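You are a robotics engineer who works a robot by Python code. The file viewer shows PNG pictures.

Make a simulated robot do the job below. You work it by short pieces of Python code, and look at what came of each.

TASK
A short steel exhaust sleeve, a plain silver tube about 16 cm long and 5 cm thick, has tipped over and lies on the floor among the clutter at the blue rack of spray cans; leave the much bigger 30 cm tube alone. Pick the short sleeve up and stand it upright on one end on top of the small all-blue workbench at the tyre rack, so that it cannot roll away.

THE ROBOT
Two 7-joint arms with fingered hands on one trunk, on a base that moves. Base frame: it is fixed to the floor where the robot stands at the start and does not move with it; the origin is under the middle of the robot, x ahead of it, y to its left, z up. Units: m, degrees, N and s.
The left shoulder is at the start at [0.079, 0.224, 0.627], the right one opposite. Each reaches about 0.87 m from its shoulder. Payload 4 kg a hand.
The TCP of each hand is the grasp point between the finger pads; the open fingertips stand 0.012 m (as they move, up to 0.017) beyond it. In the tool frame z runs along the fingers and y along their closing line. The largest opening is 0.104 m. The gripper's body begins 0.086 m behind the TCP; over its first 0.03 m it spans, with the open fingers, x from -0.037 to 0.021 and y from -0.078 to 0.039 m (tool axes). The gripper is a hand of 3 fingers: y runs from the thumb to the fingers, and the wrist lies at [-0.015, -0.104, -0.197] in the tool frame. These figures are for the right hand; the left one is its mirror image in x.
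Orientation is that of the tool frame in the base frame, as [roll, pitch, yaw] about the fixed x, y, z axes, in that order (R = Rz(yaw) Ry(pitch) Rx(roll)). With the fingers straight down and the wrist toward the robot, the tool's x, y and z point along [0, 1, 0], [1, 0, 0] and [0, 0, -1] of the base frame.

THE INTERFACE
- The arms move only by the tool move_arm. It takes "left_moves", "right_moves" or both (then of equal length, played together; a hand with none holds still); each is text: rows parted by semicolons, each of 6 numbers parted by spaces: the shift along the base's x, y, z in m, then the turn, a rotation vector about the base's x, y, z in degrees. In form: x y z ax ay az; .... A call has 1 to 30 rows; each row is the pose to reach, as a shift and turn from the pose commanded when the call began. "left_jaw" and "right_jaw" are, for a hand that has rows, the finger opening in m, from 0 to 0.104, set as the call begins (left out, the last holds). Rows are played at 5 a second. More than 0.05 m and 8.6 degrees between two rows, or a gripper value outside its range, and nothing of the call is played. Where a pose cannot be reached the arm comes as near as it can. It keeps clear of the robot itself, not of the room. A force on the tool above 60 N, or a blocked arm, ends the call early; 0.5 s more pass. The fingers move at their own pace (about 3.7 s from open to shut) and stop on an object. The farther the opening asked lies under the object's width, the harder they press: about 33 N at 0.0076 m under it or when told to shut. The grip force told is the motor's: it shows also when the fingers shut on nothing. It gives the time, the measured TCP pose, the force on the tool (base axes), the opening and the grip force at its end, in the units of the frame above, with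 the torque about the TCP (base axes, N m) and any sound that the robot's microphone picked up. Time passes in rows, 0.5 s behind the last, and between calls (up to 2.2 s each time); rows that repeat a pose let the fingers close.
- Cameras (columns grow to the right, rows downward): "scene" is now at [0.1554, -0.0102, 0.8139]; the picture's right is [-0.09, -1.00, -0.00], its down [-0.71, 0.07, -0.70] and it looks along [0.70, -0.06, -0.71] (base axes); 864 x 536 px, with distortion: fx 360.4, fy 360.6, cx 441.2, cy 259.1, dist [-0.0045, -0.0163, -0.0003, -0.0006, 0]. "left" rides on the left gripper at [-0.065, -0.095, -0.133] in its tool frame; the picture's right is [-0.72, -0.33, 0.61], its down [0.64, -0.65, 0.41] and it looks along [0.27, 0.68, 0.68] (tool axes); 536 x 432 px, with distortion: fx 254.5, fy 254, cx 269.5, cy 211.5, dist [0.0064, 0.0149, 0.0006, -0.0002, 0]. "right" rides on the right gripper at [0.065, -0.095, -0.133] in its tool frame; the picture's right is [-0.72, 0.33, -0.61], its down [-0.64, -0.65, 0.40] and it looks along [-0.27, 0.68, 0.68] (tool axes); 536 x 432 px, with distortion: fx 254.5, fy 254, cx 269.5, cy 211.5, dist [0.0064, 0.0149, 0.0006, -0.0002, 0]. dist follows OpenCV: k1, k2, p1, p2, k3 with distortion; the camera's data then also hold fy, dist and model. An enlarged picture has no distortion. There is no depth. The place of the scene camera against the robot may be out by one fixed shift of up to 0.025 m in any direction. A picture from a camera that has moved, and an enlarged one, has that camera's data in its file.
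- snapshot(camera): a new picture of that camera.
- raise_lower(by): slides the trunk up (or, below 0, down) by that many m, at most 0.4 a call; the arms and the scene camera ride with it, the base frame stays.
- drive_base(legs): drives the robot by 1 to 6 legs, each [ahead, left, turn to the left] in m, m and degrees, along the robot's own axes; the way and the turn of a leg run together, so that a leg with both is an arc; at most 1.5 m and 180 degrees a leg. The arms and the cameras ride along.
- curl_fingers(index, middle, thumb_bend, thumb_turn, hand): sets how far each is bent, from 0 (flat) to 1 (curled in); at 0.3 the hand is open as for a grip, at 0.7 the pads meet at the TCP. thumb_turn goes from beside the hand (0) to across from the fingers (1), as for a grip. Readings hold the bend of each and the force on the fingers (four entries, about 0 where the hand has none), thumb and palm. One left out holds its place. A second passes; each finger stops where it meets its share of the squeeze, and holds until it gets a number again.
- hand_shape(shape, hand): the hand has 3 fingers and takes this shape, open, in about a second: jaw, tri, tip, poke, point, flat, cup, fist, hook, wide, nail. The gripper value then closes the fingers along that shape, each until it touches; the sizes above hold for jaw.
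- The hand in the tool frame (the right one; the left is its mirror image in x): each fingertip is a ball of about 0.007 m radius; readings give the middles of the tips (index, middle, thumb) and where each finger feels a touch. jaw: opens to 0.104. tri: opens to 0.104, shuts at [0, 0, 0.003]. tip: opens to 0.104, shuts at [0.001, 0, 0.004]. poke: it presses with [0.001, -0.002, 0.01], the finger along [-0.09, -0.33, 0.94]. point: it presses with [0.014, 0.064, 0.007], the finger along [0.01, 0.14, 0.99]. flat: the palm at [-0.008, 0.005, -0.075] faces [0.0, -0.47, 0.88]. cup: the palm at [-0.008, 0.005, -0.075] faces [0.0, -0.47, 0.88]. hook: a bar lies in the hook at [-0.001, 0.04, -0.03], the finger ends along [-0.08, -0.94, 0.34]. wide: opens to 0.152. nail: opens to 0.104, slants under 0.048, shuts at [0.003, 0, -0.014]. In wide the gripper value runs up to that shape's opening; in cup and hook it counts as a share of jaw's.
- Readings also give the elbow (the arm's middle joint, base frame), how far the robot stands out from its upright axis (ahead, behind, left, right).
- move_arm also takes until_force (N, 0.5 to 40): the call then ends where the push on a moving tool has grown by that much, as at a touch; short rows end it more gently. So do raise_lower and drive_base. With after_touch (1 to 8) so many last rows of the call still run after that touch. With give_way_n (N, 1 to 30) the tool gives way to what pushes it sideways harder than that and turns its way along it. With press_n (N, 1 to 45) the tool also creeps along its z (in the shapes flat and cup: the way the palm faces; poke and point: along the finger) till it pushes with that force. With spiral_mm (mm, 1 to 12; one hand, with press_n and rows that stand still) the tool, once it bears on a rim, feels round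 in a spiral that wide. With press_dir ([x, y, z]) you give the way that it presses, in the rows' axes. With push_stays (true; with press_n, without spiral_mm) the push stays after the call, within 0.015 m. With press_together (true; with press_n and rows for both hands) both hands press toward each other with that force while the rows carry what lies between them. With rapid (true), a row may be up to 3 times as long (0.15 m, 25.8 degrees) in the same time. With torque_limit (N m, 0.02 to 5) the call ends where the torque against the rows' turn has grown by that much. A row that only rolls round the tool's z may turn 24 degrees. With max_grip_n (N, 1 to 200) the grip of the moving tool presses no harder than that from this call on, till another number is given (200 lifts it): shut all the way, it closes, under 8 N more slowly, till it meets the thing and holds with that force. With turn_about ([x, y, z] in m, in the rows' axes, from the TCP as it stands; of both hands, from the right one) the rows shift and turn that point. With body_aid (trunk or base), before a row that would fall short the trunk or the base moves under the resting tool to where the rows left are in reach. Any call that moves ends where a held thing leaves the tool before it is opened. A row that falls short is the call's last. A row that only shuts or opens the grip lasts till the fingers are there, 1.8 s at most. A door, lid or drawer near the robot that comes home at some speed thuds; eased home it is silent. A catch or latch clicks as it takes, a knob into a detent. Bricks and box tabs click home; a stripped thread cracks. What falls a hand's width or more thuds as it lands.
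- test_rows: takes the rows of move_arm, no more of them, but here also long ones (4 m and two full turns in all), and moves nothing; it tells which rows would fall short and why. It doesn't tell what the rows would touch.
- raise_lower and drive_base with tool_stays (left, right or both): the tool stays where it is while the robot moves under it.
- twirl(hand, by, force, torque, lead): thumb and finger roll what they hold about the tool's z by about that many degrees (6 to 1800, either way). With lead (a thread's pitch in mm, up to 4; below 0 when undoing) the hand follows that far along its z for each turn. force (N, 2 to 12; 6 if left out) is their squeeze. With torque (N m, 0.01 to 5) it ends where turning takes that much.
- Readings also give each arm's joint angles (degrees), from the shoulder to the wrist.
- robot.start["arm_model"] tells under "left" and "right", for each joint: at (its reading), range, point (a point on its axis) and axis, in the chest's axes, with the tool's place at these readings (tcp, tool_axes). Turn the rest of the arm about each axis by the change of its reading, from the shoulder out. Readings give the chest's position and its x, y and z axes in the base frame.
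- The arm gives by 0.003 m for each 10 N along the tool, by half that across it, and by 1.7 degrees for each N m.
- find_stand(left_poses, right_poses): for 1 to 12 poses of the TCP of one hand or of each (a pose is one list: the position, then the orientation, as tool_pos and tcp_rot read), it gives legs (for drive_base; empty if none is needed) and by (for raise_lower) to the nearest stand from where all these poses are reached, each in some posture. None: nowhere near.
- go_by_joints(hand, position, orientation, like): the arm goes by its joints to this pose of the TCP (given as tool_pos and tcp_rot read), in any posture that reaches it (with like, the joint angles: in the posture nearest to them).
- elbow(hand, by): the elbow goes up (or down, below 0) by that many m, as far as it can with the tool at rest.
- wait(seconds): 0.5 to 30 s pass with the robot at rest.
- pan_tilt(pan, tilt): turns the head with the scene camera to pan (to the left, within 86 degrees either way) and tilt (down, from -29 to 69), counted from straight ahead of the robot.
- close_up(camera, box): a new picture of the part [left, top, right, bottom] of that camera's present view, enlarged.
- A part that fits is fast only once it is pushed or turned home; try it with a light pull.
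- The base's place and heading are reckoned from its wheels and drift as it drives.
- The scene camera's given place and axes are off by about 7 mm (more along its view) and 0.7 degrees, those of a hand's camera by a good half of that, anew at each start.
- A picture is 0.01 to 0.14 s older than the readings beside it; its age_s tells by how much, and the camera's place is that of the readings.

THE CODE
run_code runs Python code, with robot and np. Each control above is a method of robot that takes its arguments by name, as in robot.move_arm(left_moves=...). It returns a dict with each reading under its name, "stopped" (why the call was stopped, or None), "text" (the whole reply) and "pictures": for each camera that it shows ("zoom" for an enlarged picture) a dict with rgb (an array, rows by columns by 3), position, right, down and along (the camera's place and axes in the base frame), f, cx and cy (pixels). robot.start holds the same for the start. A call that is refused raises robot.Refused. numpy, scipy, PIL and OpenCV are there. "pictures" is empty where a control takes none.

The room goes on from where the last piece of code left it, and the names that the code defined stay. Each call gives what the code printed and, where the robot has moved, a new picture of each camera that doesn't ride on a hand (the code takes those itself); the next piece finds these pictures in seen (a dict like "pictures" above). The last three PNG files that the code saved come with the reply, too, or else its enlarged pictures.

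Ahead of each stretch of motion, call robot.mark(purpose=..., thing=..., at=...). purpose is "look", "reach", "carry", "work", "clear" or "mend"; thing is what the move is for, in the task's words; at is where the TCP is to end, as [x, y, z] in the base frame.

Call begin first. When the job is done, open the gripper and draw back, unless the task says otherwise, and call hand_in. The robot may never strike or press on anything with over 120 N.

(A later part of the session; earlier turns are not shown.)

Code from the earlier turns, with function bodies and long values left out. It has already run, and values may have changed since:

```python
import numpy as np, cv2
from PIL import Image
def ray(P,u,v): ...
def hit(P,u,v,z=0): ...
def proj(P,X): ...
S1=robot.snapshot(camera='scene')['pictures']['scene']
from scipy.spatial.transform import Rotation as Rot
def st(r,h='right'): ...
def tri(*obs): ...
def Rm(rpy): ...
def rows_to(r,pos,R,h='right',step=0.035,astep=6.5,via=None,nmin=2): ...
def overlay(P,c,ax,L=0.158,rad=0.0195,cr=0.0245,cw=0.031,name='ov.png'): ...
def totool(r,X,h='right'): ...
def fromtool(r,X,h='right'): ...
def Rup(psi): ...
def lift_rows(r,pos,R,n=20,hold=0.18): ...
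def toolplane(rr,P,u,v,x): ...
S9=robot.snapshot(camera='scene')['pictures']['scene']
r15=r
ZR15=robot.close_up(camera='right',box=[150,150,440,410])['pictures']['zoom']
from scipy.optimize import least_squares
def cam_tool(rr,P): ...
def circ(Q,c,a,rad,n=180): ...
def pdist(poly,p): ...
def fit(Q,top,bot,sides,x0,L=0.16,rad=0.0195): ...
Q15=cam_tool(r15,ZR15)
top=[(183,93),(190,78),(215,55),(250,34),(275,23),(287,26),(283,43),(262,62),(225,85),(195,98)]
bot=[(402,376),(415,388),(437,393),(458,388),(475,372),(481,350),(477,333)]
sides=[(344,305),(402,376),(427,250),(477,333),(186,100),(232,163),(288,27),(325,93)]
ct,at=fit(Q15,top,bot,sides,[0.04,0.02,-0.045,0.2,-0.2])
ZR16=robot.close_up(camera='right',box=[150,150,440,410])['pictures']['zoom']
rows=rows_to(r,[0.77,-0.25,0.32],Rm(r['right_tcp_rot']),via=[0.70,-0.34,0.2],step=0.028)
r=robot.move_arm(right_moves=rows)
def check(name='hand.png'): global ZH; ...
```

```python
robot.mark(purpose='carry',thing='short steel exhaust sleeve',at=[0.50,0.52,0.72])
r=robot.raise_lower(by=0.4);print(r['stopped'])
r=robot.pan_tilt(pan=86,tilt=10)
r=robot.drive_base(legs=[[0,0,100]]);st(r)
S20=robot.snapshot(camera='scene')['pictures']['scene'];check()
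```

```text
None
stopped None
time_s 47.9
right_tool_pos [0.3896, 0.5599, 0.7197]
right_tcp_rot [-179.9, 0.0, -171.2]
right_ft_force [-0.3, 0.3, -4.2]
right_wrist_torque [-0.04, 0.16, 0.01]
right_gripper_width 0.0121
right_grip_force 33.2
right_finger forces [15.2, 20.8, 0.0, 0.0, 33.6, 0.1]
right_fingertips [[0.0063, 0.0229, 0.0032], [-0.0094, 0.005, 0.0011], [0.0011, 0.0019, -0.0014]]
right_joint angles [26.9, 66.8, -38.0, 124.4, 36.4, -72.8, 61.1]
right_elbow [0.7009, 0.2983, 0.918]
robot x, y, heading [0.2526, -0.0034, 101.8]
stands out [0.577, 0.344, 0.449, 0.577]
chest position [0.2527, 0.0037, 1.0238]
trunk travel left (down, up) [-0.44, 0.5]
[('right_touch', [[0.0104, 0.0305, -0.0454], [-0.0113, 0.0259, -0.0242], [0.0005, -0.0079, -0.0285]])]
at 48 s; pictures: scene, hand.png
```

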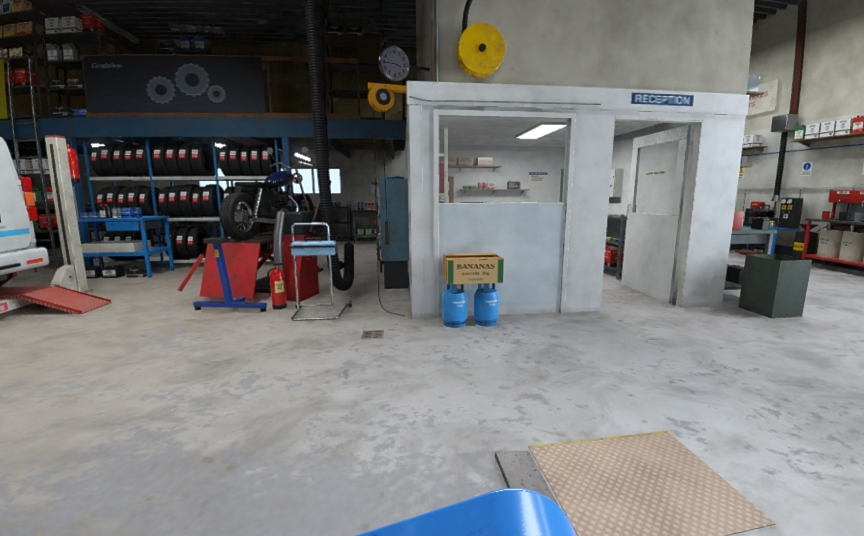

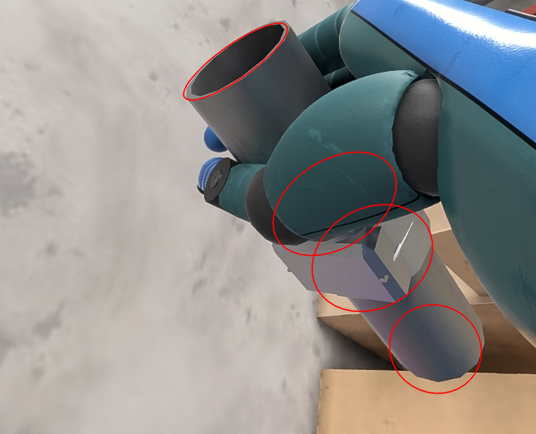

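```python
Z20=robot.close_up(camera='scene',box=[10,170,250,320])['pictures']['zoom']
for n,uv in dict(benchleg1=(149,277),benchleg2=(172,270),ramp1=(111,302),ramp2=(80,314),post=(85,293),stand1=(196,309),stand2=(264,311),moto=(180,291),cart=(293,320),cart2=(338,318),drain=(372,334),wall=(411,319),gas=(455,328),mat1=(496,453),mat2=(530,446),mat3=(668,431),mat4=(775,524),mat5=(508,488)).items():
    print(n,hit(S20,*uv))
for n,uv in dict(pallet=(581,423),pwheel=(700,405),ramp=(785,372),post=(810,342),fork=(412,385)).items():
    print(n,hit(S1,*uv))
```

```text
benchleg1 [-4.8562 -5.4418  0.    ]
benchleg2 [-5.4073 -5.547   0.    ]
ramp1 [-3.5489 -4.6199  0.    ]
ramp2 [-3.0891 -4.4984  0.    ]
post [-3.8575 -5.4284  0.    ]
stand1 [-3.4548 -3.3242  0.    ]
stand2 [-3.4952 -2.4913  0.    ]
moto [-4.146  -4.1902  0.    ]
cart [-3.2576 -2.002   0.    ]
cart2 [-3.3797 -1.5573  0.    ]
drain [-2.9909 -1.0511  0.    ]
wall [-3.4491 -0.7766  0.    ]
gas [-3.247  -0.2894  0.    ]
mat1 [-1.5286  0.0889  0.    ]
mat2 [-1.6037  0.2654  0.    ]
mat3 [-1.8183  1.0391  0.    ]
mat4 [-1.2208  1.1996  0.    ]
mat5 [-1.3089  0.1396  0.    ]
pallet [ 0.3472 -1.7961  0.    ]
pwheel [-0.1546 -2.2686  0.    ]
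ramp [-0.6818 -3.0286 -0.    ]
post [-1.0589 -3.9073  0.    ]
fork [ 1.2494 -1.7376  0.    ]
at 48 s; pictures: 088_zoom.png
```

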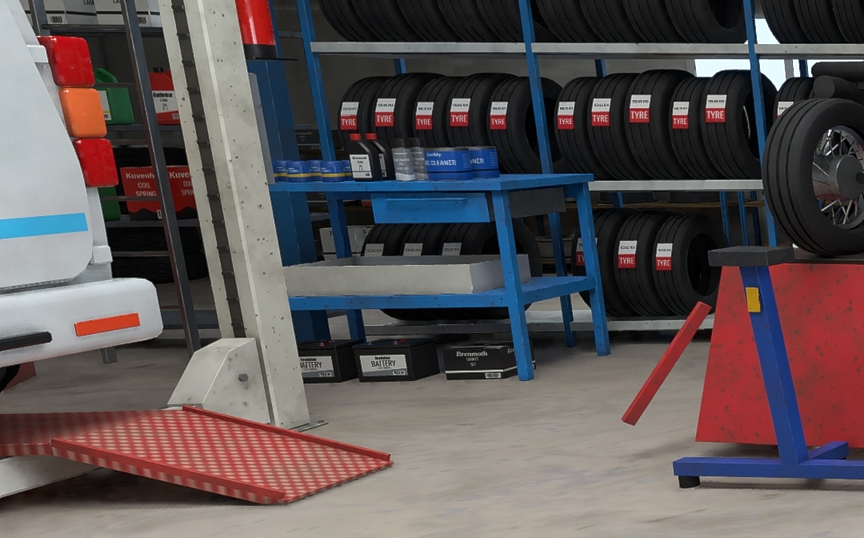

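```python
robot.mark(purpose='carry',thing='short steel exhaust sleeve',at=[-5.1,-5.6,1.05])
r=robot.drive_base(legs=[[0,0,126]])
r=robot.pan_tilt(pan=0,tilt=20);st(r)
S21=robot.snapshot(camera='scene')['pictures']['scene'];check()
Z21=robot.close_up(camera='scene',box=[340,90,540,215])['pictures']['zoom'];Image.fromarray(Z21['rgb']).save('z21.png')
```

```text
stopped None
time_s 55.4
right_tool_pos [-0.2796, -0.224, 0.7194]
right_tcp_rot [-179.9, 0.1, -44.2]
right_ft_force [0.6, 0.8, -4.4]
right_wrist_torque [-0.13, -0.12, -0.02]
right_gripper_width 0.0117
right_grip_force 33.0
right_finger forces [14.8, 20.8, 0.1, 0.1, 32.8, 0.0]
right_fingertips [[0.0062, 0.0224, 0.0026], [-0.0094, 0.005, 0.0011], [0.0011, 0.0019, -0.0014]]
right_joint angles [26.9, 66.9, -38.0, 124.4, 36.4, -72.7, 61.2]
right_elbow [-0.2583, 0.1805, 0.9162]
robot x, y, heading [0.2545, 0.0003, -131.2]
stands out [0.577, 0.328, 0.449, 0.578]
chest position [0.2491, 0.0001, 1.0232]
trunk travel left (down, up) [-0.44, 0.5]
[('right_touch', [[0.0102, 0.0303, -0.0453], [-0.0111, 0.0255, -0.0242], [0.0011, -0.0092, -0.0282]])]
at 55 s; pictures: scene, hand.png, z21.png
```

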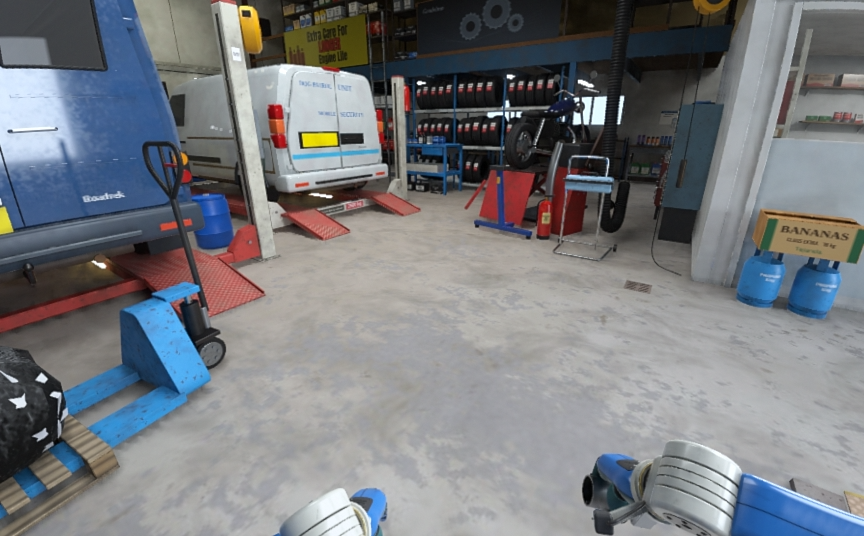

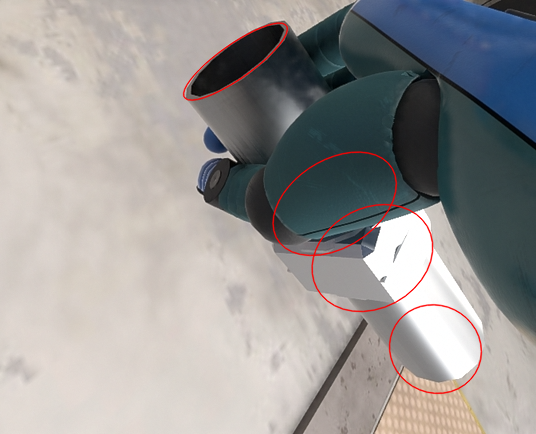

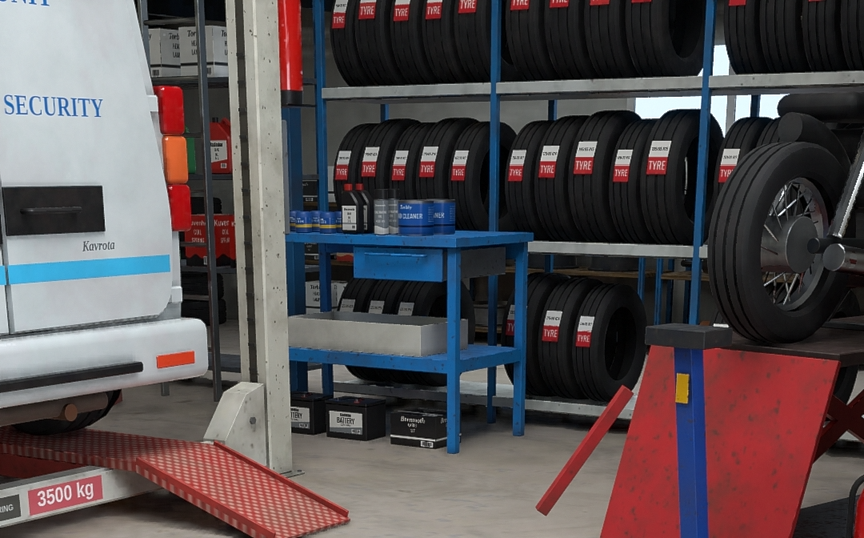

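```python
def rel(r,X):
    x,y,h=r['robot x, y, heading'];h=np.radians(h);d=np.array(X[:2])-[x,y]
    return np.array([d@[np.cos(h),np.sin(h)],d@[-np.sin(h),np.cos(h)]])
for n,uv in dict(benchleg1=(453,453),benchleg2=(518,435),ramp1=(349,522),post=(300,473),lever=(542,515)).items():
    X=hit(Z21,*uv);print(n,X,rel(r,X))
for n,uv in dict(rampA=(349,233),rampA2=(325,240),rampB=(421,210),rampB2=(404,215),stand1=(476,227),stand2=(529,239),bluramp=(265,295),pw=(222,360),cart=(553,252)).items():
    X=hit(S21,*uv);print(n,X,rel(r,X))
```

```text
benchleg1 [-4.6301 -5.4538  0.    ] [ 7.3212 -0.0827]
benchleg2 [-5.203  -5.6142  0.    ] [ 7.8193 -0.4081]
ramp1 [-3.3688 -4.6267  0.    ] [5.868  0.3215]
post [-3.8093 -5.5292  0.    ] [6.8373 0.5845]
lever [-3.9949 -4.2349  0.    ] [ 5.9856 -0.4076]
rampA [-1.904  -4.2438  0.    ] [4.6151 1.1714]
rampA2 [-1.5425 -4.1572  0.    ] [4.3118 1.3864]
rampB [-3.4366 -4.7061  0.    ] [5.9724 0.3228]
rampB2 [-3.0197 -4.5987  0.    ] [5.6171 0.5658]
stand1 [-3.3329 -3.3748  0.    ] [ 4.9025 -0.476 ]
stand2 [-3.4072 -2.5661  0.    ] [ 4.3429 -1.0646]
bluramp [-0.5274 -3.0414  0.    ] [2.8036 1.4152]
pw [-0.0655 -2.2941  0.    ] [1.9371 1.2705]
cart [-3.2009 -2.1045  0.    ] [ 3.8597 -1.2135]
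at 55 s; pictures: none, as the robot has not moved
```

```python
r=robot.drive_base(legs=[[1.2,0.07,0],[1.2,0.07,0],[1.2,0.07,0]]);st(r)
S22=robot.snapshot(camera='scene')['pictures']['scene'];check()
Z22=robot.close_up(camera='scene',box=[320,100,720,350])['pictures']['zoom'];Image.fromarray(Z22['rgb']).save('z22.png')
```

```text
stopped None
time_s 72.7
right_tool_pos [-2.5205, -3.1206, 0.7195]
right_tcp_rot [-179.8, 0.1, -43.7]
right_ft_force [0.0, -1.2, -3.5]
right_wrist_torque [-0.12, -0.16, -0.03]
right_gripper_width 0.0119
right_grip_force 32.7
right_finger forces [15.3, 19.3, 0.0, 0.0, 31.6, 0.0]
right_fingertips [[0.0064, 0.0208, 0.0015], [-0.0108, 0.0035, 0.0002], [0.0011, 0.0019, -0.0014]]
right_joint angles [26.9, 66.9, -37.9, 124.5, 36.4, -72.7, 61.2]
right_elbow [-2.5017, -2.7192, 0.9184]
robot x, y, heading [-1.9886, -2.8927, -131.0]
stands out [0.578, 0.343, 0.449, 0.577]
chest position [-1.9951, -2.8921, 1.0243]
trunk travel left (down, up) [-0.44, 0.5]
[('right_touch', [[0.01, 0.0297, -0.0457], [-0.0126, 0.0261, -0.0238], [0.0003, -0.0083, -0.0294]])]
at 73 s; pictures: scene, hand.png, z22.png
```

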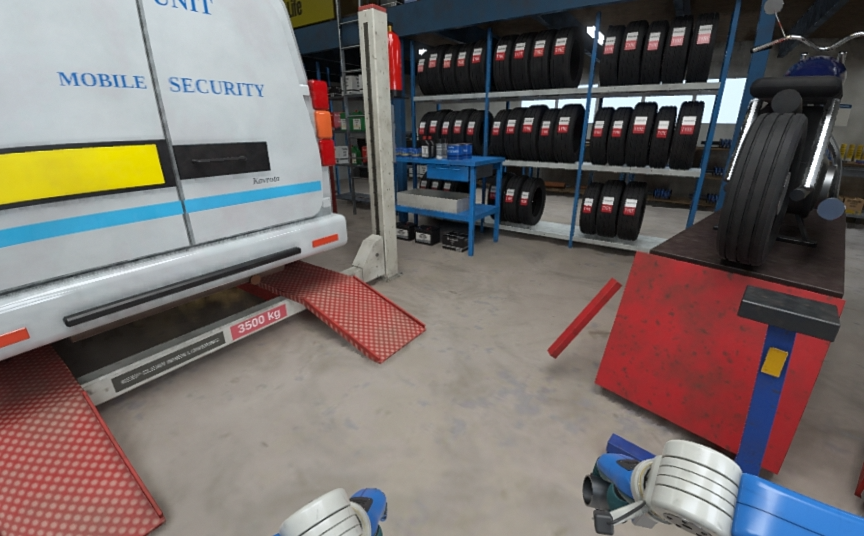

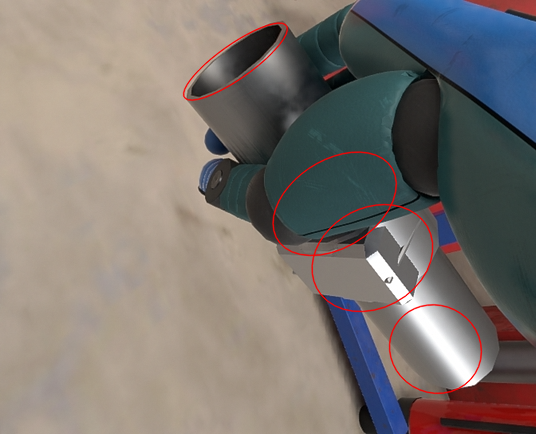

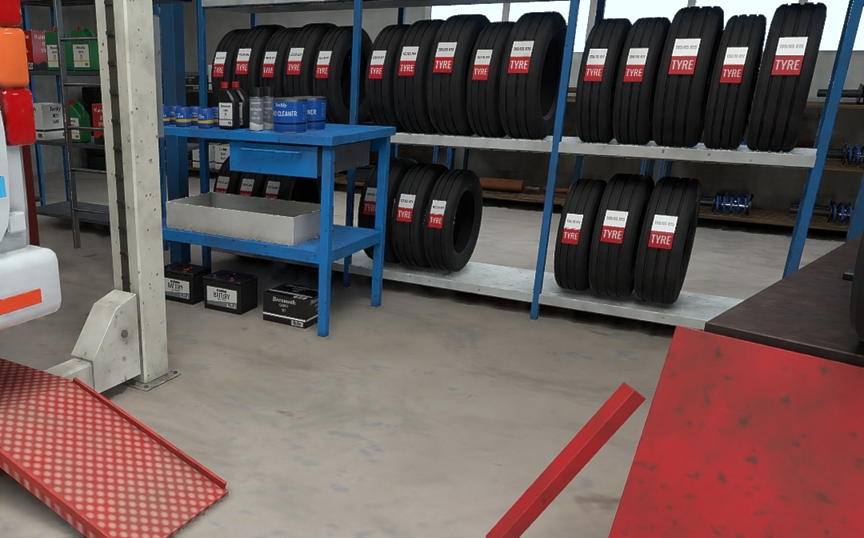

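```python
r22=r
for n,uv in dict(rampB=(425,329),rampB2=(380,363),rampA=(164,522),lever=(553,358),liftc=(595,386),liftc2=(778,475),stand1=(609,445),post=(402,274),leg1=(471,256),leg2=(495,242),rack=(569,248)).items():
    X=hit(S22,*uv);print(n,X,rel(r,X))
for n,o in dict(leverlow=((Z21,542,512),(S22,553,355)),levertop=((Z21,627,390),(S22,616,282)),liftTop=((Z21,651,345),(S22,637,252)),standtop=((Z21,646,326),(S22,747,286)),ramp=((Z21,349,520),(S22,425,328)),leg1=((Z21,453,453),(Z22,323,336))).items():
    X,e=tri(*o);print(n,X,e,rel(r,X))
def plan(P,r,z=0,ahead=(0,5),left=(-2.5,2.5),s=160,name='plan.png',step=0.5):
    x,y,h=r['robot x, y, heading'];h=np.radians(h);f=np.array([np.cos(h),np.sin(h)]);l=np.array([-np.sin(h),np.cos(h)])
    A,Lf=np.meshgrid(np.arange(ahead[1],ahead[0],-1/s),np.arange(left[1],left[0],-1/s),indexing='ij')
    X=np.dstack([x+A*f[0]+Lf*l[0],y+A*f[1]+Lf*l[1],A*0+z])-P['position']
    zc=X@P['along'];xc=X@P['right']/zc;yc=X@P['down']/zc;r2=xc**2+yc**2
    k=P['dist'] if P.get('dist') is not None else [0,0];g=1+k[0]*r2+k[1]*r2**2
    u=P['f']*xc*g+P['cx'];v=P.get('fy',P['f'])*yc*g+P['cy'];u[(zc<0.05)|(r2>2.6)]=-10
    im=cv2.remap(np.ascontiguousarray(P['rgb']),u.astype('f4'),v.astype('f4'),cv2.INTER_LINEAR)
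    for a in np.arange(np.ceil(ahead[0]/step)*step,ahead[1],step):
        yy=int((ahead[1]-a)*s);cv2.line(im,(0,yy),(im.shape[1],yy),(255,255,0),1);cv2.putText(im,f'{a:.1f}',(2,yy-2),0,0.4,(0,255,0))
    for a in np.arange(np.ceil(left[0]/step)*step,left[1],step):
        xx=int((left[1]-a)*s);cv2.line(im,(xx,0),(xx,im.shape[0]),(255,255,0),1);cv2.putText(im,f'{a:.1f}',(xx+2,12),0,0.4,(0,255,0))
    Image.fromarray(im).save(name)
plan(S22,r,left=(-2,2))
# base width
for z in (0.08,0.12): print(hit(S9,278,490,z),hit(S9,555,440,z))
```

```text
rampB [-3.3922 -4.6882  0.    ] [2.276  0.1187]
rampB2 [-2.9685 -4.5653  0.    ] [1.9052 0.3578]
rampA [-1.9194 -4.2709  0.    ] [0.9948 0.9564]
lever [-3.7591 -3.947   0.    ] [ 1.9572 -0.6445]
liftc [-3.7132 -3.6648  0.    ] [ 1.7141 -0.795 ]
liftc2 [-3.7558 -2.9147  0.    ] [ 1.176  -1.3193]
stand1 [-3.4029 -3.4389  0.    ] [ 1.3401 -0.7091]
post [-3.8256 -5.5795  0.    ] [3.2329 0.3763]
leg1 [-4.6536 -5.5145  0.    ] [ 3.7271 -0.2912]
leg2 [-5.2131 -5.6766  0.    ] [ 4.2165 -0.6072]
rack [-5.6697 -4.9893  0.    ] [ 3.9974 -1.4026]
leverlow [-3.6277 -3.8735  0.1212] [0.0026, 0.0026] [ 1.8156 -0.5936]
levertop [-3.8635 -3.7133  0.5333] [0.0022, 0.0022] [ 1.8493 -0.8767]
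liftTop [-3.9283 -3.6679  0.6861] [0.0031, 0.0031] [ 1.8576 -0.9553]
standtop [-3.3297 -3.1606  0.8388] [0.0191, 0.0191] [ 1.082  -0.8364]
ramp [-3.4221 -4.7108 -0.0142] [0.0098, 0.0098] [2.3126 0.1109]
leg1 [-4.7271 -5.5759 -0.0311] [0.0099, 0.0099] [ 3.8217 -0.3064]
[0.5291 0.2278 0.08  ] [ 0.4795 -0.2632  0.08  ]
[0.5217 0.2138 0.12  ] [ 0.4749 -0.25    0.12  ]
at 73 s; pictures: plan.png
```

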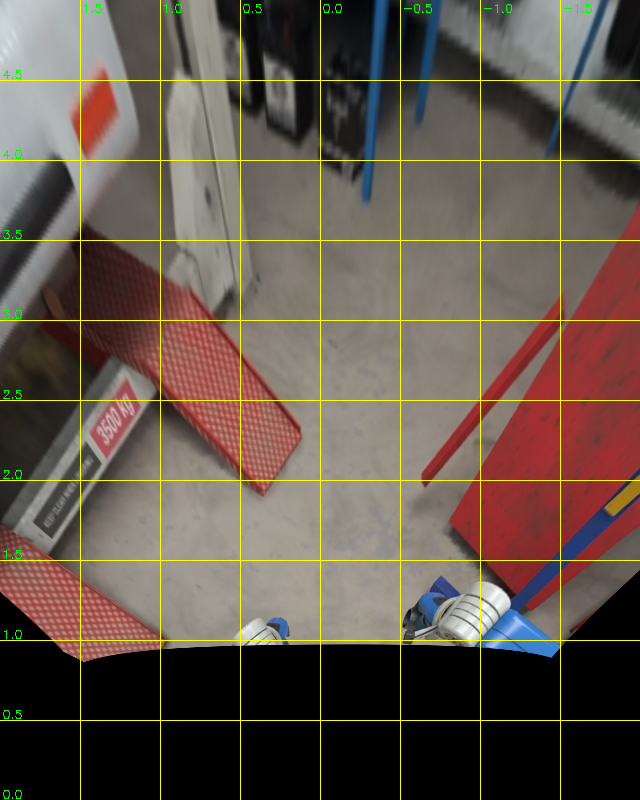

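```python
X,e=tri((Z21,205,345),(S22,346,228));print('bumper',X,e,rel(r,X)@[0.545,0.839])
def twist(d,th):
    t=np.radians(th)
    if abs(t)<1e-4: return [float(d[0]),float(d[1]),0.0]
    V=np.array([[np.sin(t),-(1-np.cos(t))],[1-np.cos(t),np.sin(t)]])/t
    a=np.linalg.solve(V,d);return [float(a[0]),float(a[1]),float(th)]
legs=[[0.6,0.3,0],twist([0.5,0.09],-33)];print(legs)
if rel(r,X)@[0.545,0.839]>1.55:
    r=robot.drive_base(legs=legs);st(r)
    S23=robot.snapshot(camera='scene')['pictures']['scene'];check();plan(S23,r,ahead=(0,4),left=(-2,2))
```

```text
bumper [-3.1683 -5.2463  0.6154] [0.0078, 0.0078] 1.9383813025363639
[[0.6, 0.3, 0], [0.4601828173113086, 0.23148783549614854, -33.0]]
stopped None
time_s 79.3
right_tool_pos [-2.9831, -3.8907, 0.7182]
right_tcp_rot [-179.9, 0.0, -77.0]
right_ft_force [0.1, 0.6, -4.0]
right_wrist_torque [-0.15, -0.03, -0.01]
right_gripper_width 0.0127
right_grip_force 32.7
right_finger forces [15.0, 20.5, 0.0, 0.0, 32.7, 0.1]
right_fingertips [[0.0049, 0.0222, 0.002], [-0.0108, 0.0035, 0.0002], [-0.0006, 0.003, -0.0014]]
right_joint angles [26.9, 66.9, -38.0, 124.4, 36.4, -72.7, 61.2]
right_elbow [-2.7442, -3.56, 0.9194]
robot x, y, heading [-2.4124, -3.9853, -164.2]
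stands out [0.578, 0.329, 0.449, 0.578]
chest position [-2.4169, -3.9886, 1.0241]
trunk travel left (down, up) [-0.44, 0.5]
[('right_touch', [[0.0098, 0.0303, -0.0461], [-0.0126, 0.0261, -0.0239], [-0.0003, -0.0085, -0.0272]])]
at 79 s; pictures: scene, hand.png, plan.png
```

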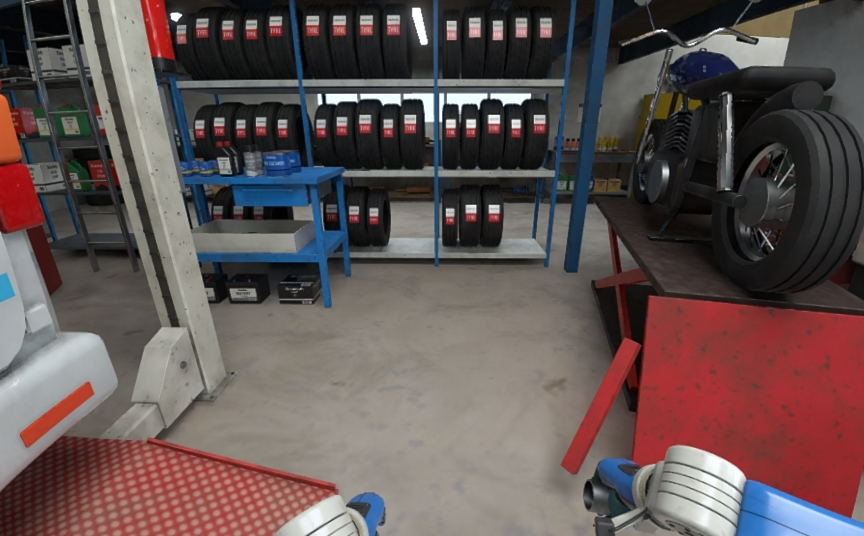

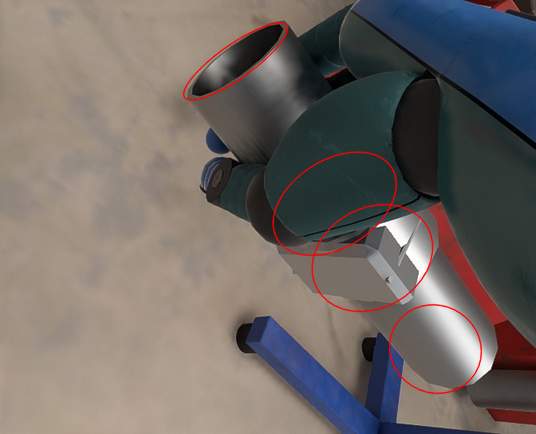

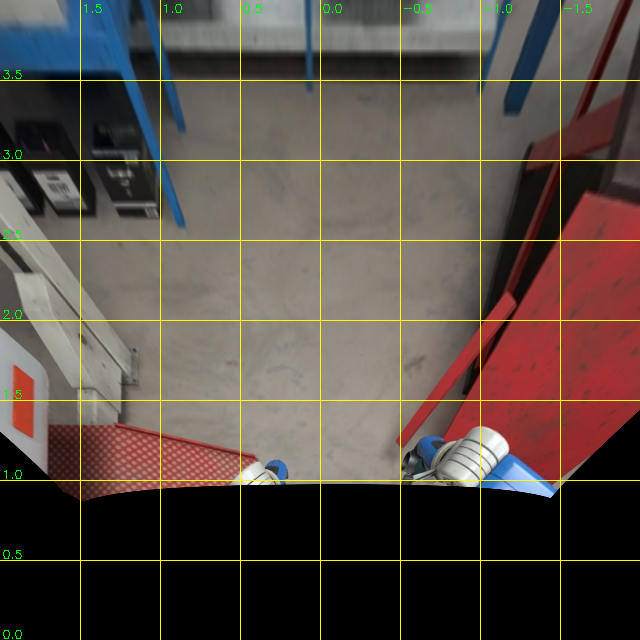

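```python
r23=r
Z23=robot.close_up(camera='scene',box=[170,120,370,244])['pictures']['zoom']
X,e=tri((S22,553,355),(S23,568,469));print('lever',X,e,rel(r,X))
for n,uv in dict(leg1=(328,308),leg2=(348,277),rack=(437,266),rack2=(547,267),post=(236,373)).items():
    X=hit(S23,*uv);print(n,X,rel(r,X))
```

```text
lever [-3.6062 -3.8642  0.1342] [0.0006, 0.0006] [ 1.1158 -0.4416]
leg1 [-4.6557 -5.5117  0.    ] [2.5741 0.8579]
leg2 [-5.2261 -5.6702  0.    ] [3.1662 0.8551]
rack [-5.7079 -4.9788  0.    ] [3.4415 0.0586]
rack2 [-5.9726 -3.9518  0.    ] [ 3.4166 -1.0017]
post [-3.8467 -5.574   0.    ] [1.8126 1.1381]
at 79 s; pictures: 104_zoom.png
```

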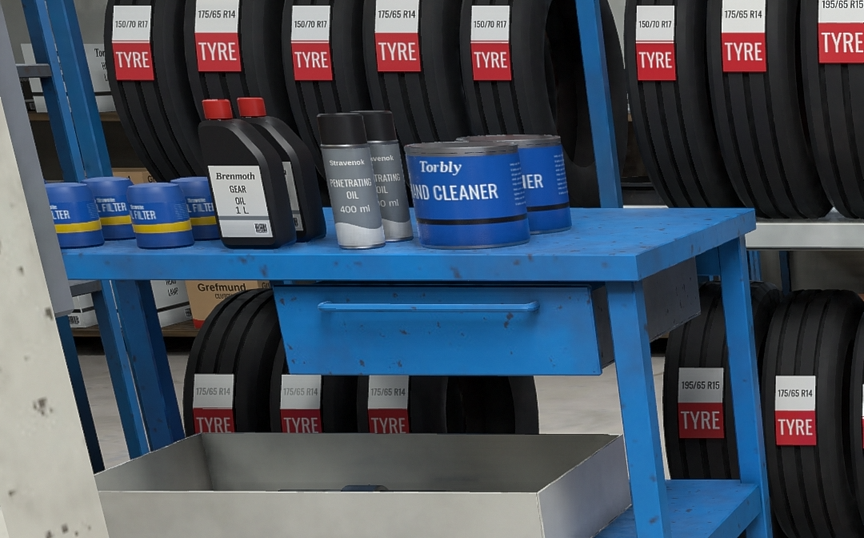

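```python
for n,o in dict(fr=((Z23,638,256),(Z22,334,138)),br=((Z23,754,209),(Z22,396,127))).items():
    X,e=tri(*o);print(n,X,e,rel(r,X))
for z in (0.86,0.88,0.9):
    print(z,[rel(r,hit(Z23,*uv,z)) for uv in ((638,256),(754,209),(529,240),(571,227),(330,209))])
```

```text
fr [-4.6197 -5.4509  0.9544] [0.0036, 0.0036] [2.523  0.8092]
br [-5.226  -5.6075  0.9605] [0.0026, 0.0026] [3.149  0.7949]
0.86 [array([3.2707, 1.066 ]), array([4.1624, 1.0652]), array([3.5288, 1.3849]), array([3.7698, 1.3839]), array([4.168 , 2.1437])]
0.88 [array([3.1181, 1.0135]), array([3.9658, 1.0127]), array([3.3635, 1.3166]), array([3.5927, 1.3157]), array([3.9712, 2.038 ])]
0.9 [array([2.9656, 0.9609]), array([3.7693, 0.9602]), array([3.1983, 1.2484]), array([3.4155, 1.2474]), array([3.7744, 1.9323])]
at 79 s; pictures: none, as the robot has not moved
```

```python
def unrel(r,a,l,z=0):
    x,y,h=r['robot x, y, heading'];h=np.radians(h);return np.array([x+a*np.cos(h)-l*np.sin(h),y+a*np.sin(h)+l*np.cos(h),z])
robot.mark(purpose='carry',thing='short steel exhaust sleeve',at=[float(v) for v in unrel(r23,2.85,0.95,1.07)])
r=robot.raise_lower(by=0.4);print(r['stopped'],r['left_tool_pos'],r['right_tool_pos'])
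if not r['stopped']:
    r=robot.drive_base(legs=[[1.1,-0.02,0],[1.1,0,0],twist([0.45,0.30],89)]);st(r)
    if not r['stopped']: r=robot.pan_tilt(pan=-10,tilt=48)
S24=robot.snapshot(camera='scene')['pictures']['scene'];check();r24=r
plan(S24,r,z=0.95,ahead=(0.3,1.3),left=(-0.8,0.4),s=700,step=0.1)
```

```text
None [-2.8704, -4.2149, 1.0704] [-2.9816, -3.8887, 1.1199]
stopped None
time_s 99.8
right_tool_pos [-5.0097, -5.586, 1.1196]
right_tcp_rot [-179.8, 0.0, 14.1]
right_ft_force [-0.1, -0.2, -3.4]
right_wrist_torque [0.07, -0.17, 0.02]
right_gripper_width 0.0126
right_grip_force 32.8
right_finger forces [14.1, 19.9, 0.0, 0.0, 31.7, 0.1]
right_fingertips [[0.006, 0.0209, 0.0024], [-0.0112, 0.0024, 0.0001], [0.0011, 0.003, -0.0004]]
right_joint angles [26.6, 66.7, -37.7, 124.5, 36.3, -72.8, 61.0]
right_elbow [-5.344, -5.3524, 1.315]
robot x, y, heading [-4.9188, -5.0146, -72.9]
stands out [0.579, 0.342, 0.448, 0.578]
chest position [-4.9223, -5.02, 1.4255]
trunk travel left (down, up) [-0.841, 0.099]
[('right_touch', [[0.0104, 0.0291, -0.0471], [-0.0128, 0.0252, -0.0234], [0.0001, -0.0085, -0.0294]]), ('cut short', 'leg 3')]
at 101 s; pictures: scene, hand.png, plan.png
```

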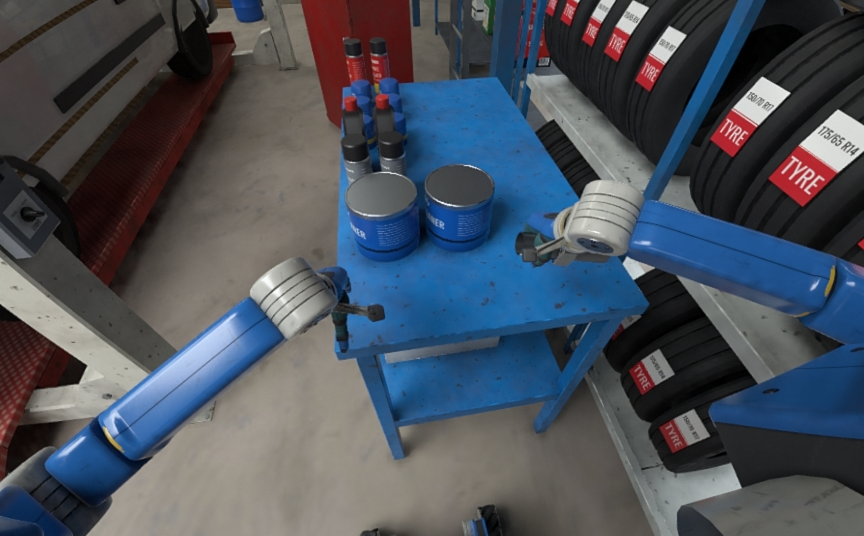

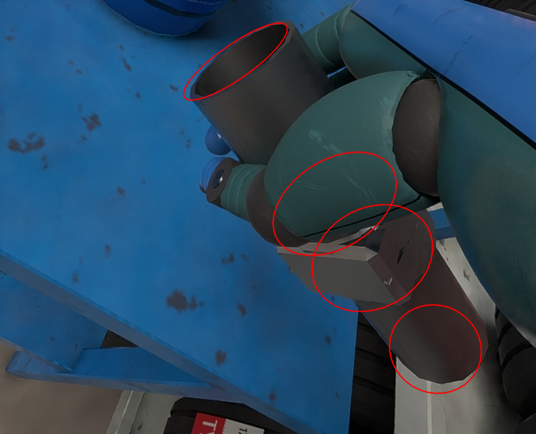

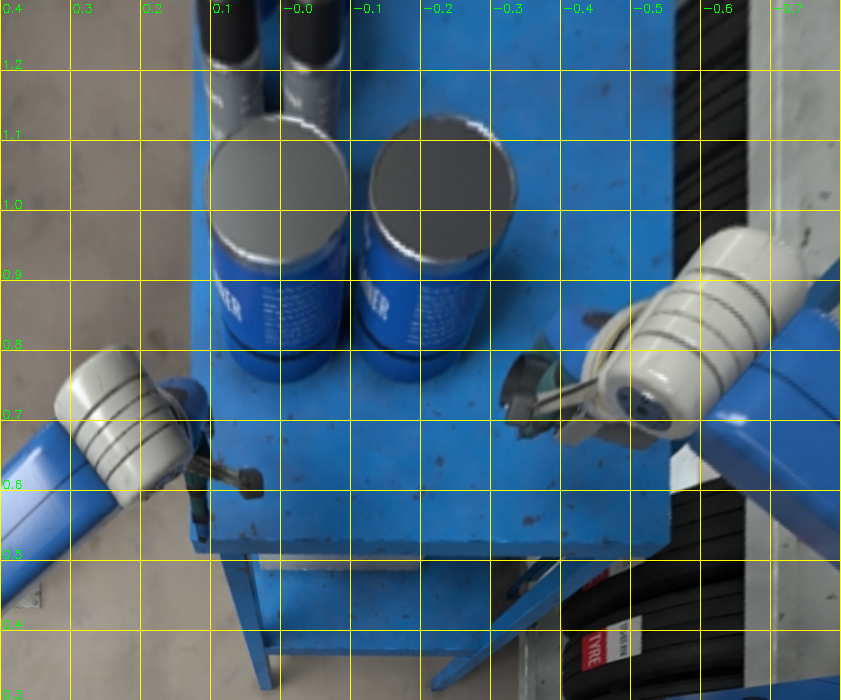

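```python
R24=robot.snapshot(camera='right')['pictures']['right'];L24=robot.snapshot(camera='left')['pictures']['left']
def bright(P,name,g=0.6,s=1):
    im=(255*(P['rgb']/255.)**g).astype('u1');im=cv2.resize(im,None,fx=s,fy=s,interpolation=cv2.INTER_CUBIC);Image.fromarray(im).save(name)
ZH24=ZH
bright(R24,'r24.png',0.7,2);bright(L24,'l24.png',0.7,2);bright(ZH24,'zh24.png',0.55,2)
```

```text
at 101 s; pictures: r24.png, l24.png, zh24.png
```

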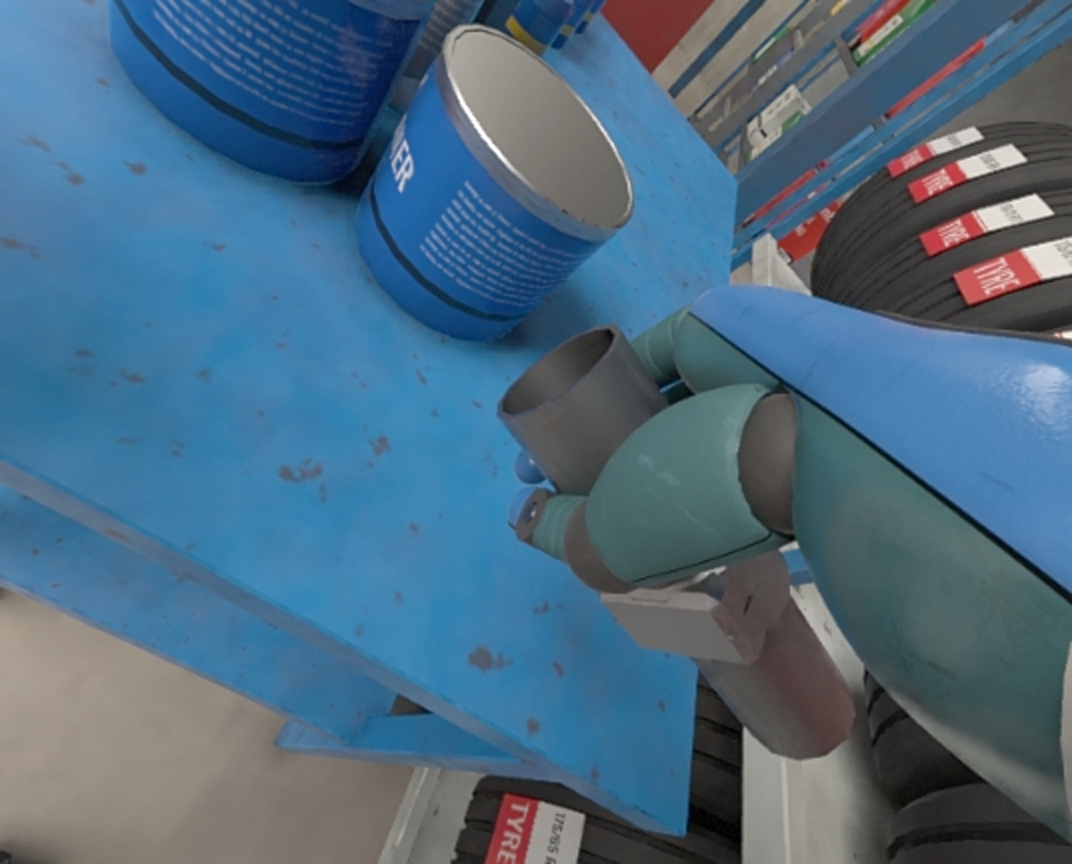

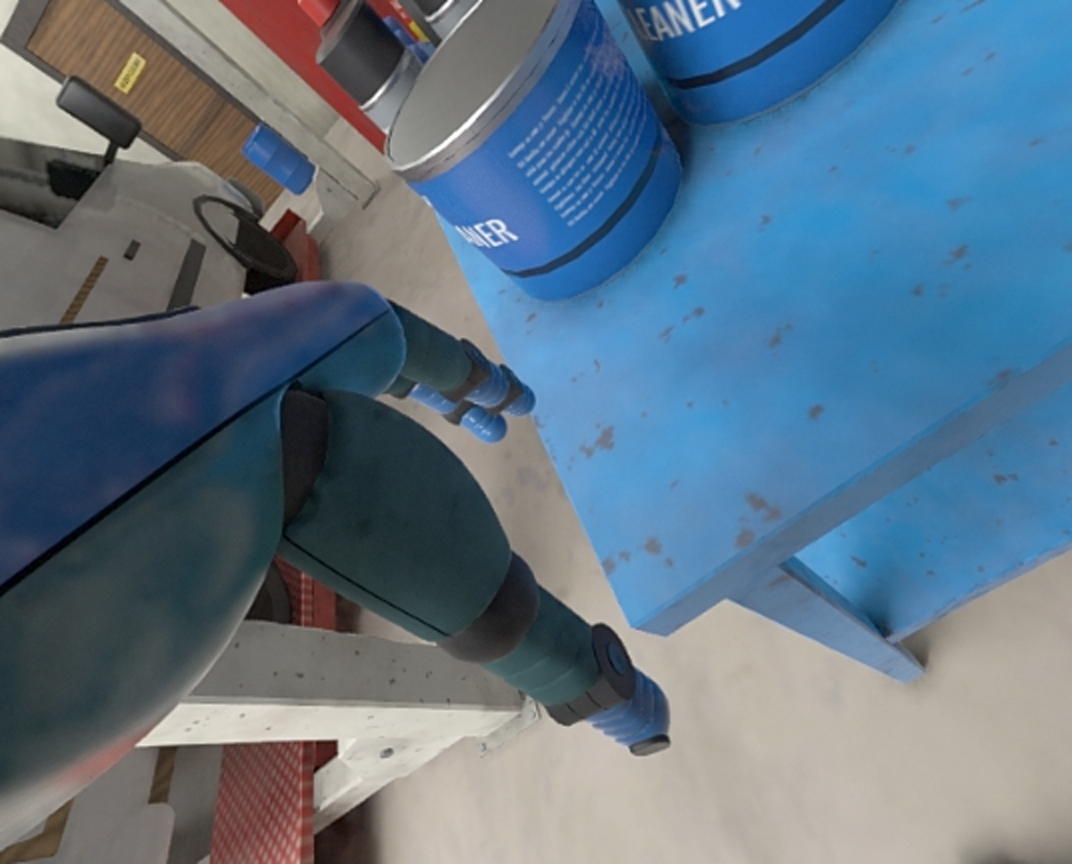

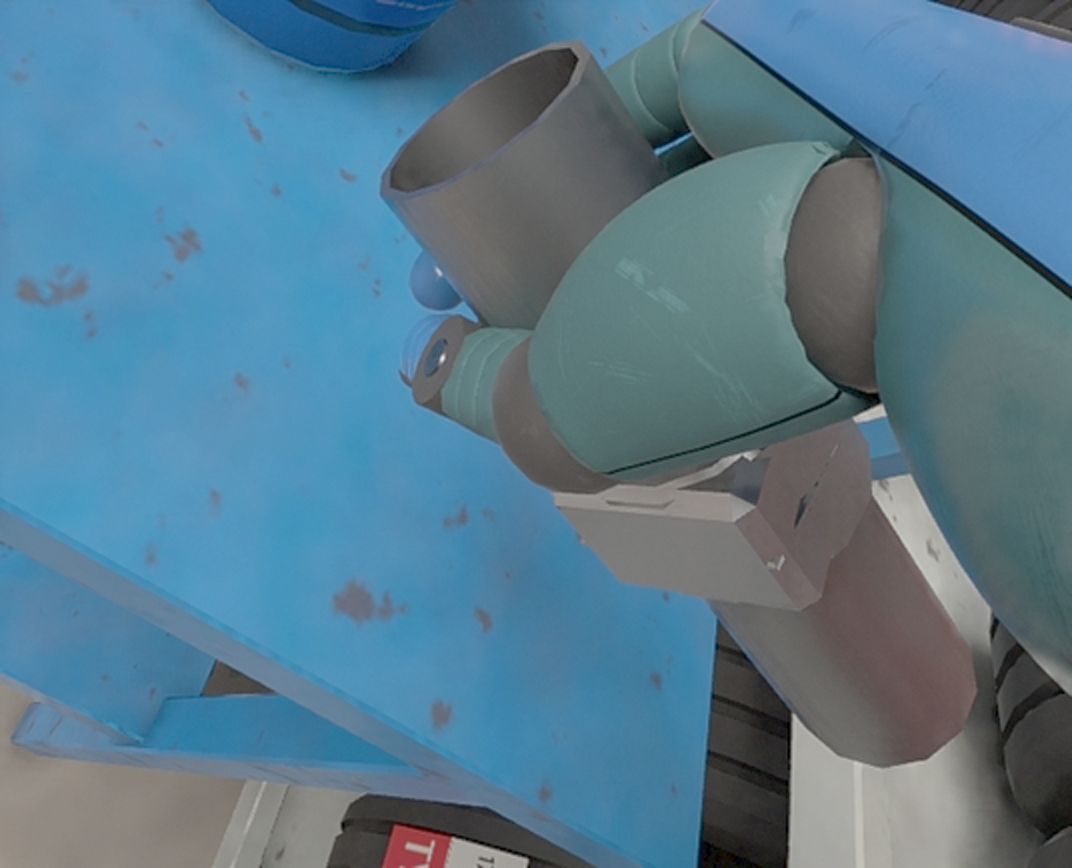

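```python
h=lambda p:((p[0]-0.5)/2,(p[1]-0.5)/2)
for a,b in (((137,167),(680,280)),((75,180),(698,313)),((218,247),(765,219)),((131,377),(955,204))):
    X,e=tri((R24,*h(a)),(L24,*h(b)));print(X,e,rel(r,X))
for p in ((0,458),(686,836),(400,675),(480,340),(360,240)): print(rel(r,hit(R24,*h(p),0.95)))
Q24=cam_tool(r24,ZH24)
top=[h(p) for p in [(381,193),(389,165),(440,108),(500,68),(550,43),(580,41),(589,57),(575,88),(520,135),(440,186),(398,201)]]
bot=[h(p) for p in [(800,722),(832,754),(882,767),(930,759),(962,731),(977,692),(968,651)]]
sides=[h(p) for p in [(708,603),(800,722),(875,500),(968,651),(383,197),(480,320),(584,44),(665,175)]]
ct,at=fit(Q24,top,bot,sides,[*ct,0.08,-0.19])
def Rtube(at,psi):
    # tool orientation with the sleeve axis vertical, tool z heading psi
    zt=np.array([0,0,1.])-at*at[2];zt/=np.linalg.norm(zt)
    A=np.array([at,np.cross(zt,at),zt]).T
    return Rot.from_matrix(Rup(psi).as_matrix()@A.T)
hd=r['robot x, y, heading'][2]
spot=unrel(r24,0.64,-0.30,0.95)
for psi in (25,35,45):
    Rt=Rtube(at,hd+psi);pos=spot+[0,0,0.04]-Rt.apply(ct-0.16*at)
    rows=rows_to(r,pos,Rt,step=0.02,astep=5.5)
    w=pos+Rt.apply([-0.015,-0.104,-0.197])
    print(psi,pos,rel(r,pos),'wrist',rel(r,w),w[2],len(rows.split(';')),robot.test_rows(right_moves=rows)['text'])
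```

```text
[-4.7343 -5.6533  0.9618] [0.001, 0.001] [ 0.6646 -0.0114]
[-4.7368 -5.6216  0.9596] [0.0005, 0.0005] [ 0.6336 -0.0045]
[-4.7925 -5.6599  0.9619] [0.0008, 0.0008] [ 0.6538 -0.069 ]
[-4.854  -5.5728  0.9853] [0.006, 0.006] [ 0.5525 -0.1021]
[ 0.5011 -0.0895]
[ 0.501 -0.546]
[ 0.5005 -0.299 ]
[ 0.7566 -0.2354]
[ 0.7551 -0.1138]
top [ 0.0352  0.0092 -0.049 ] axis [ 0.9793  0.0581 -0.1938] bottom [-0.1215 -0.0001 -0.018 ] rms 0.866263284659526
25 [-4.9844 -5.7404  1.1055] [ 0.6743 -0.2761] wrist [ 0.452  -0.2662] 1.122971289752137 22 every row is in reach
right fingertips at the last pose, as now bent (base frame): [[-4.997, -5.756, 1.112], [-4.988, -5.741, 1.095], [-4.986, -5.741, 1.107]]
35 [-4.9805 -5.7343  1.1055] [ 0.6697 -0.2705] wrist [ 0.449  -0.2994] 1.122971289752137 21 every row is in reach
right fingertips at the last pose, as now bent (base frame): [[-4.99, -5.752, 1.112], [-4.984, -5.735, 1.095], [-4.982, -5.735, 1.107]]
45 [-4.9776 -5.7276  1.1055] [ 0.6641 -0.2658] wrist [ 0.4518 -0.3326] 1.1229712897521371 20 every row is in reach
right fingertips at the last pose, as now bent (base frame): [[-4.984, -5.747, 1.112], [-4.981, -5.729, 1.095], [-4.979, -5.729, 1.107]]
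at 101 s; pictures: scene
```

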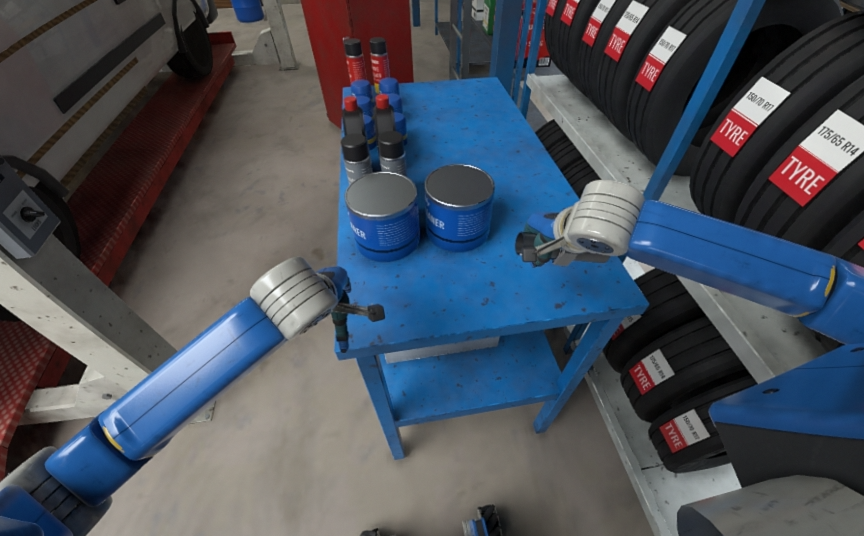

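```python
spot=unrel(r24,0.625,-0.32,0.96);psi=35
Rt=Rtube(at,hd+psi);pos=spot+[0,0,0.03]-Rt.apply(ct-0.16*at)
robot.mark(purpose='carry',thing='short steel exhaust sleeve',at=[float(v) for v in pos-[0,0,0.03]])
via=(np.array(r['right_tool_pos'])+pos)/2+[0,0,0.015]
r=robot.move_arm(right_moves=rows_to(r,pos,Rt,step=0.02,astep=5.5,via=via));st(r);r25=r
cmd_pos,cmd_R=pos,Rt
ZH25=robot.close_up(camera='right',box=[150,150,440,410])['pictures']['zoom'];bright(ZH25,'zh25.png',0.6,2)
S25=robot.snapshot(camera='scene')['pictures']['scene'];mid=fromtool(r,ct-0.08*at)
u,v=proj(S25,mid);Z25=robot.close_up(camera='scene',box=[int(u-90),int(v-60),int(u+90),int(v+52)])['pictures']['zoom'];bright(Z25,'z25.png',0.7)
L25=robot.snapshot(camera='left')['pictures']['left'];bright(L25,'l25.png',0.7,2);print(proj(L25,mid))
```

```text
stopped None
time_s 105.7
right_tool_pos [-5.0041, -5.7272, 1.1047]
right_tcp_rot [164.0, -78.2, -21.9]
right_ft_force [0.0, 0.5, -3.7]
right_wrist_torque [-0.06, -0.11, -0.03]
right_gripper_width 0.0125
right_grip_force 32.8
right_finger forces [12.0, 20.8, 0.0, 0.0, 30.4, 0.0]
right_fingertips [[0.0061, 0.0202, 0.0019], [-0.0107, 0.0034, -0.0003], [0.0011, 0.003, -0.0004]]
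right_joint angles [1.7, 16.8, -0.1, 94.7, -2.0, -13.7, 99.5]
right_elbow [-5.191, -5.2157, 1.1201]
robot x, y, heading [-4.9188, -5.0147, -73.0]
stands out [0.679, 0.342, 0.449, 0.376]
chest position [-4.9215, -5.0184, 1.4251]
trunk travel left (down, up) [-0.841, 0.099]
[('right_touch', [[0.0094, 0.0301, -0.0473], [-0.0103, 0.0295, -0.0383], [0.0008, -0.008, -0.0277]]), ("right joints allow a turn about the tool's z of", [170.0, -310.0])]
[1133.6977 -823.1683]
at 106 s; pictures: scene, zh25.png, z25.png, l25.png
```

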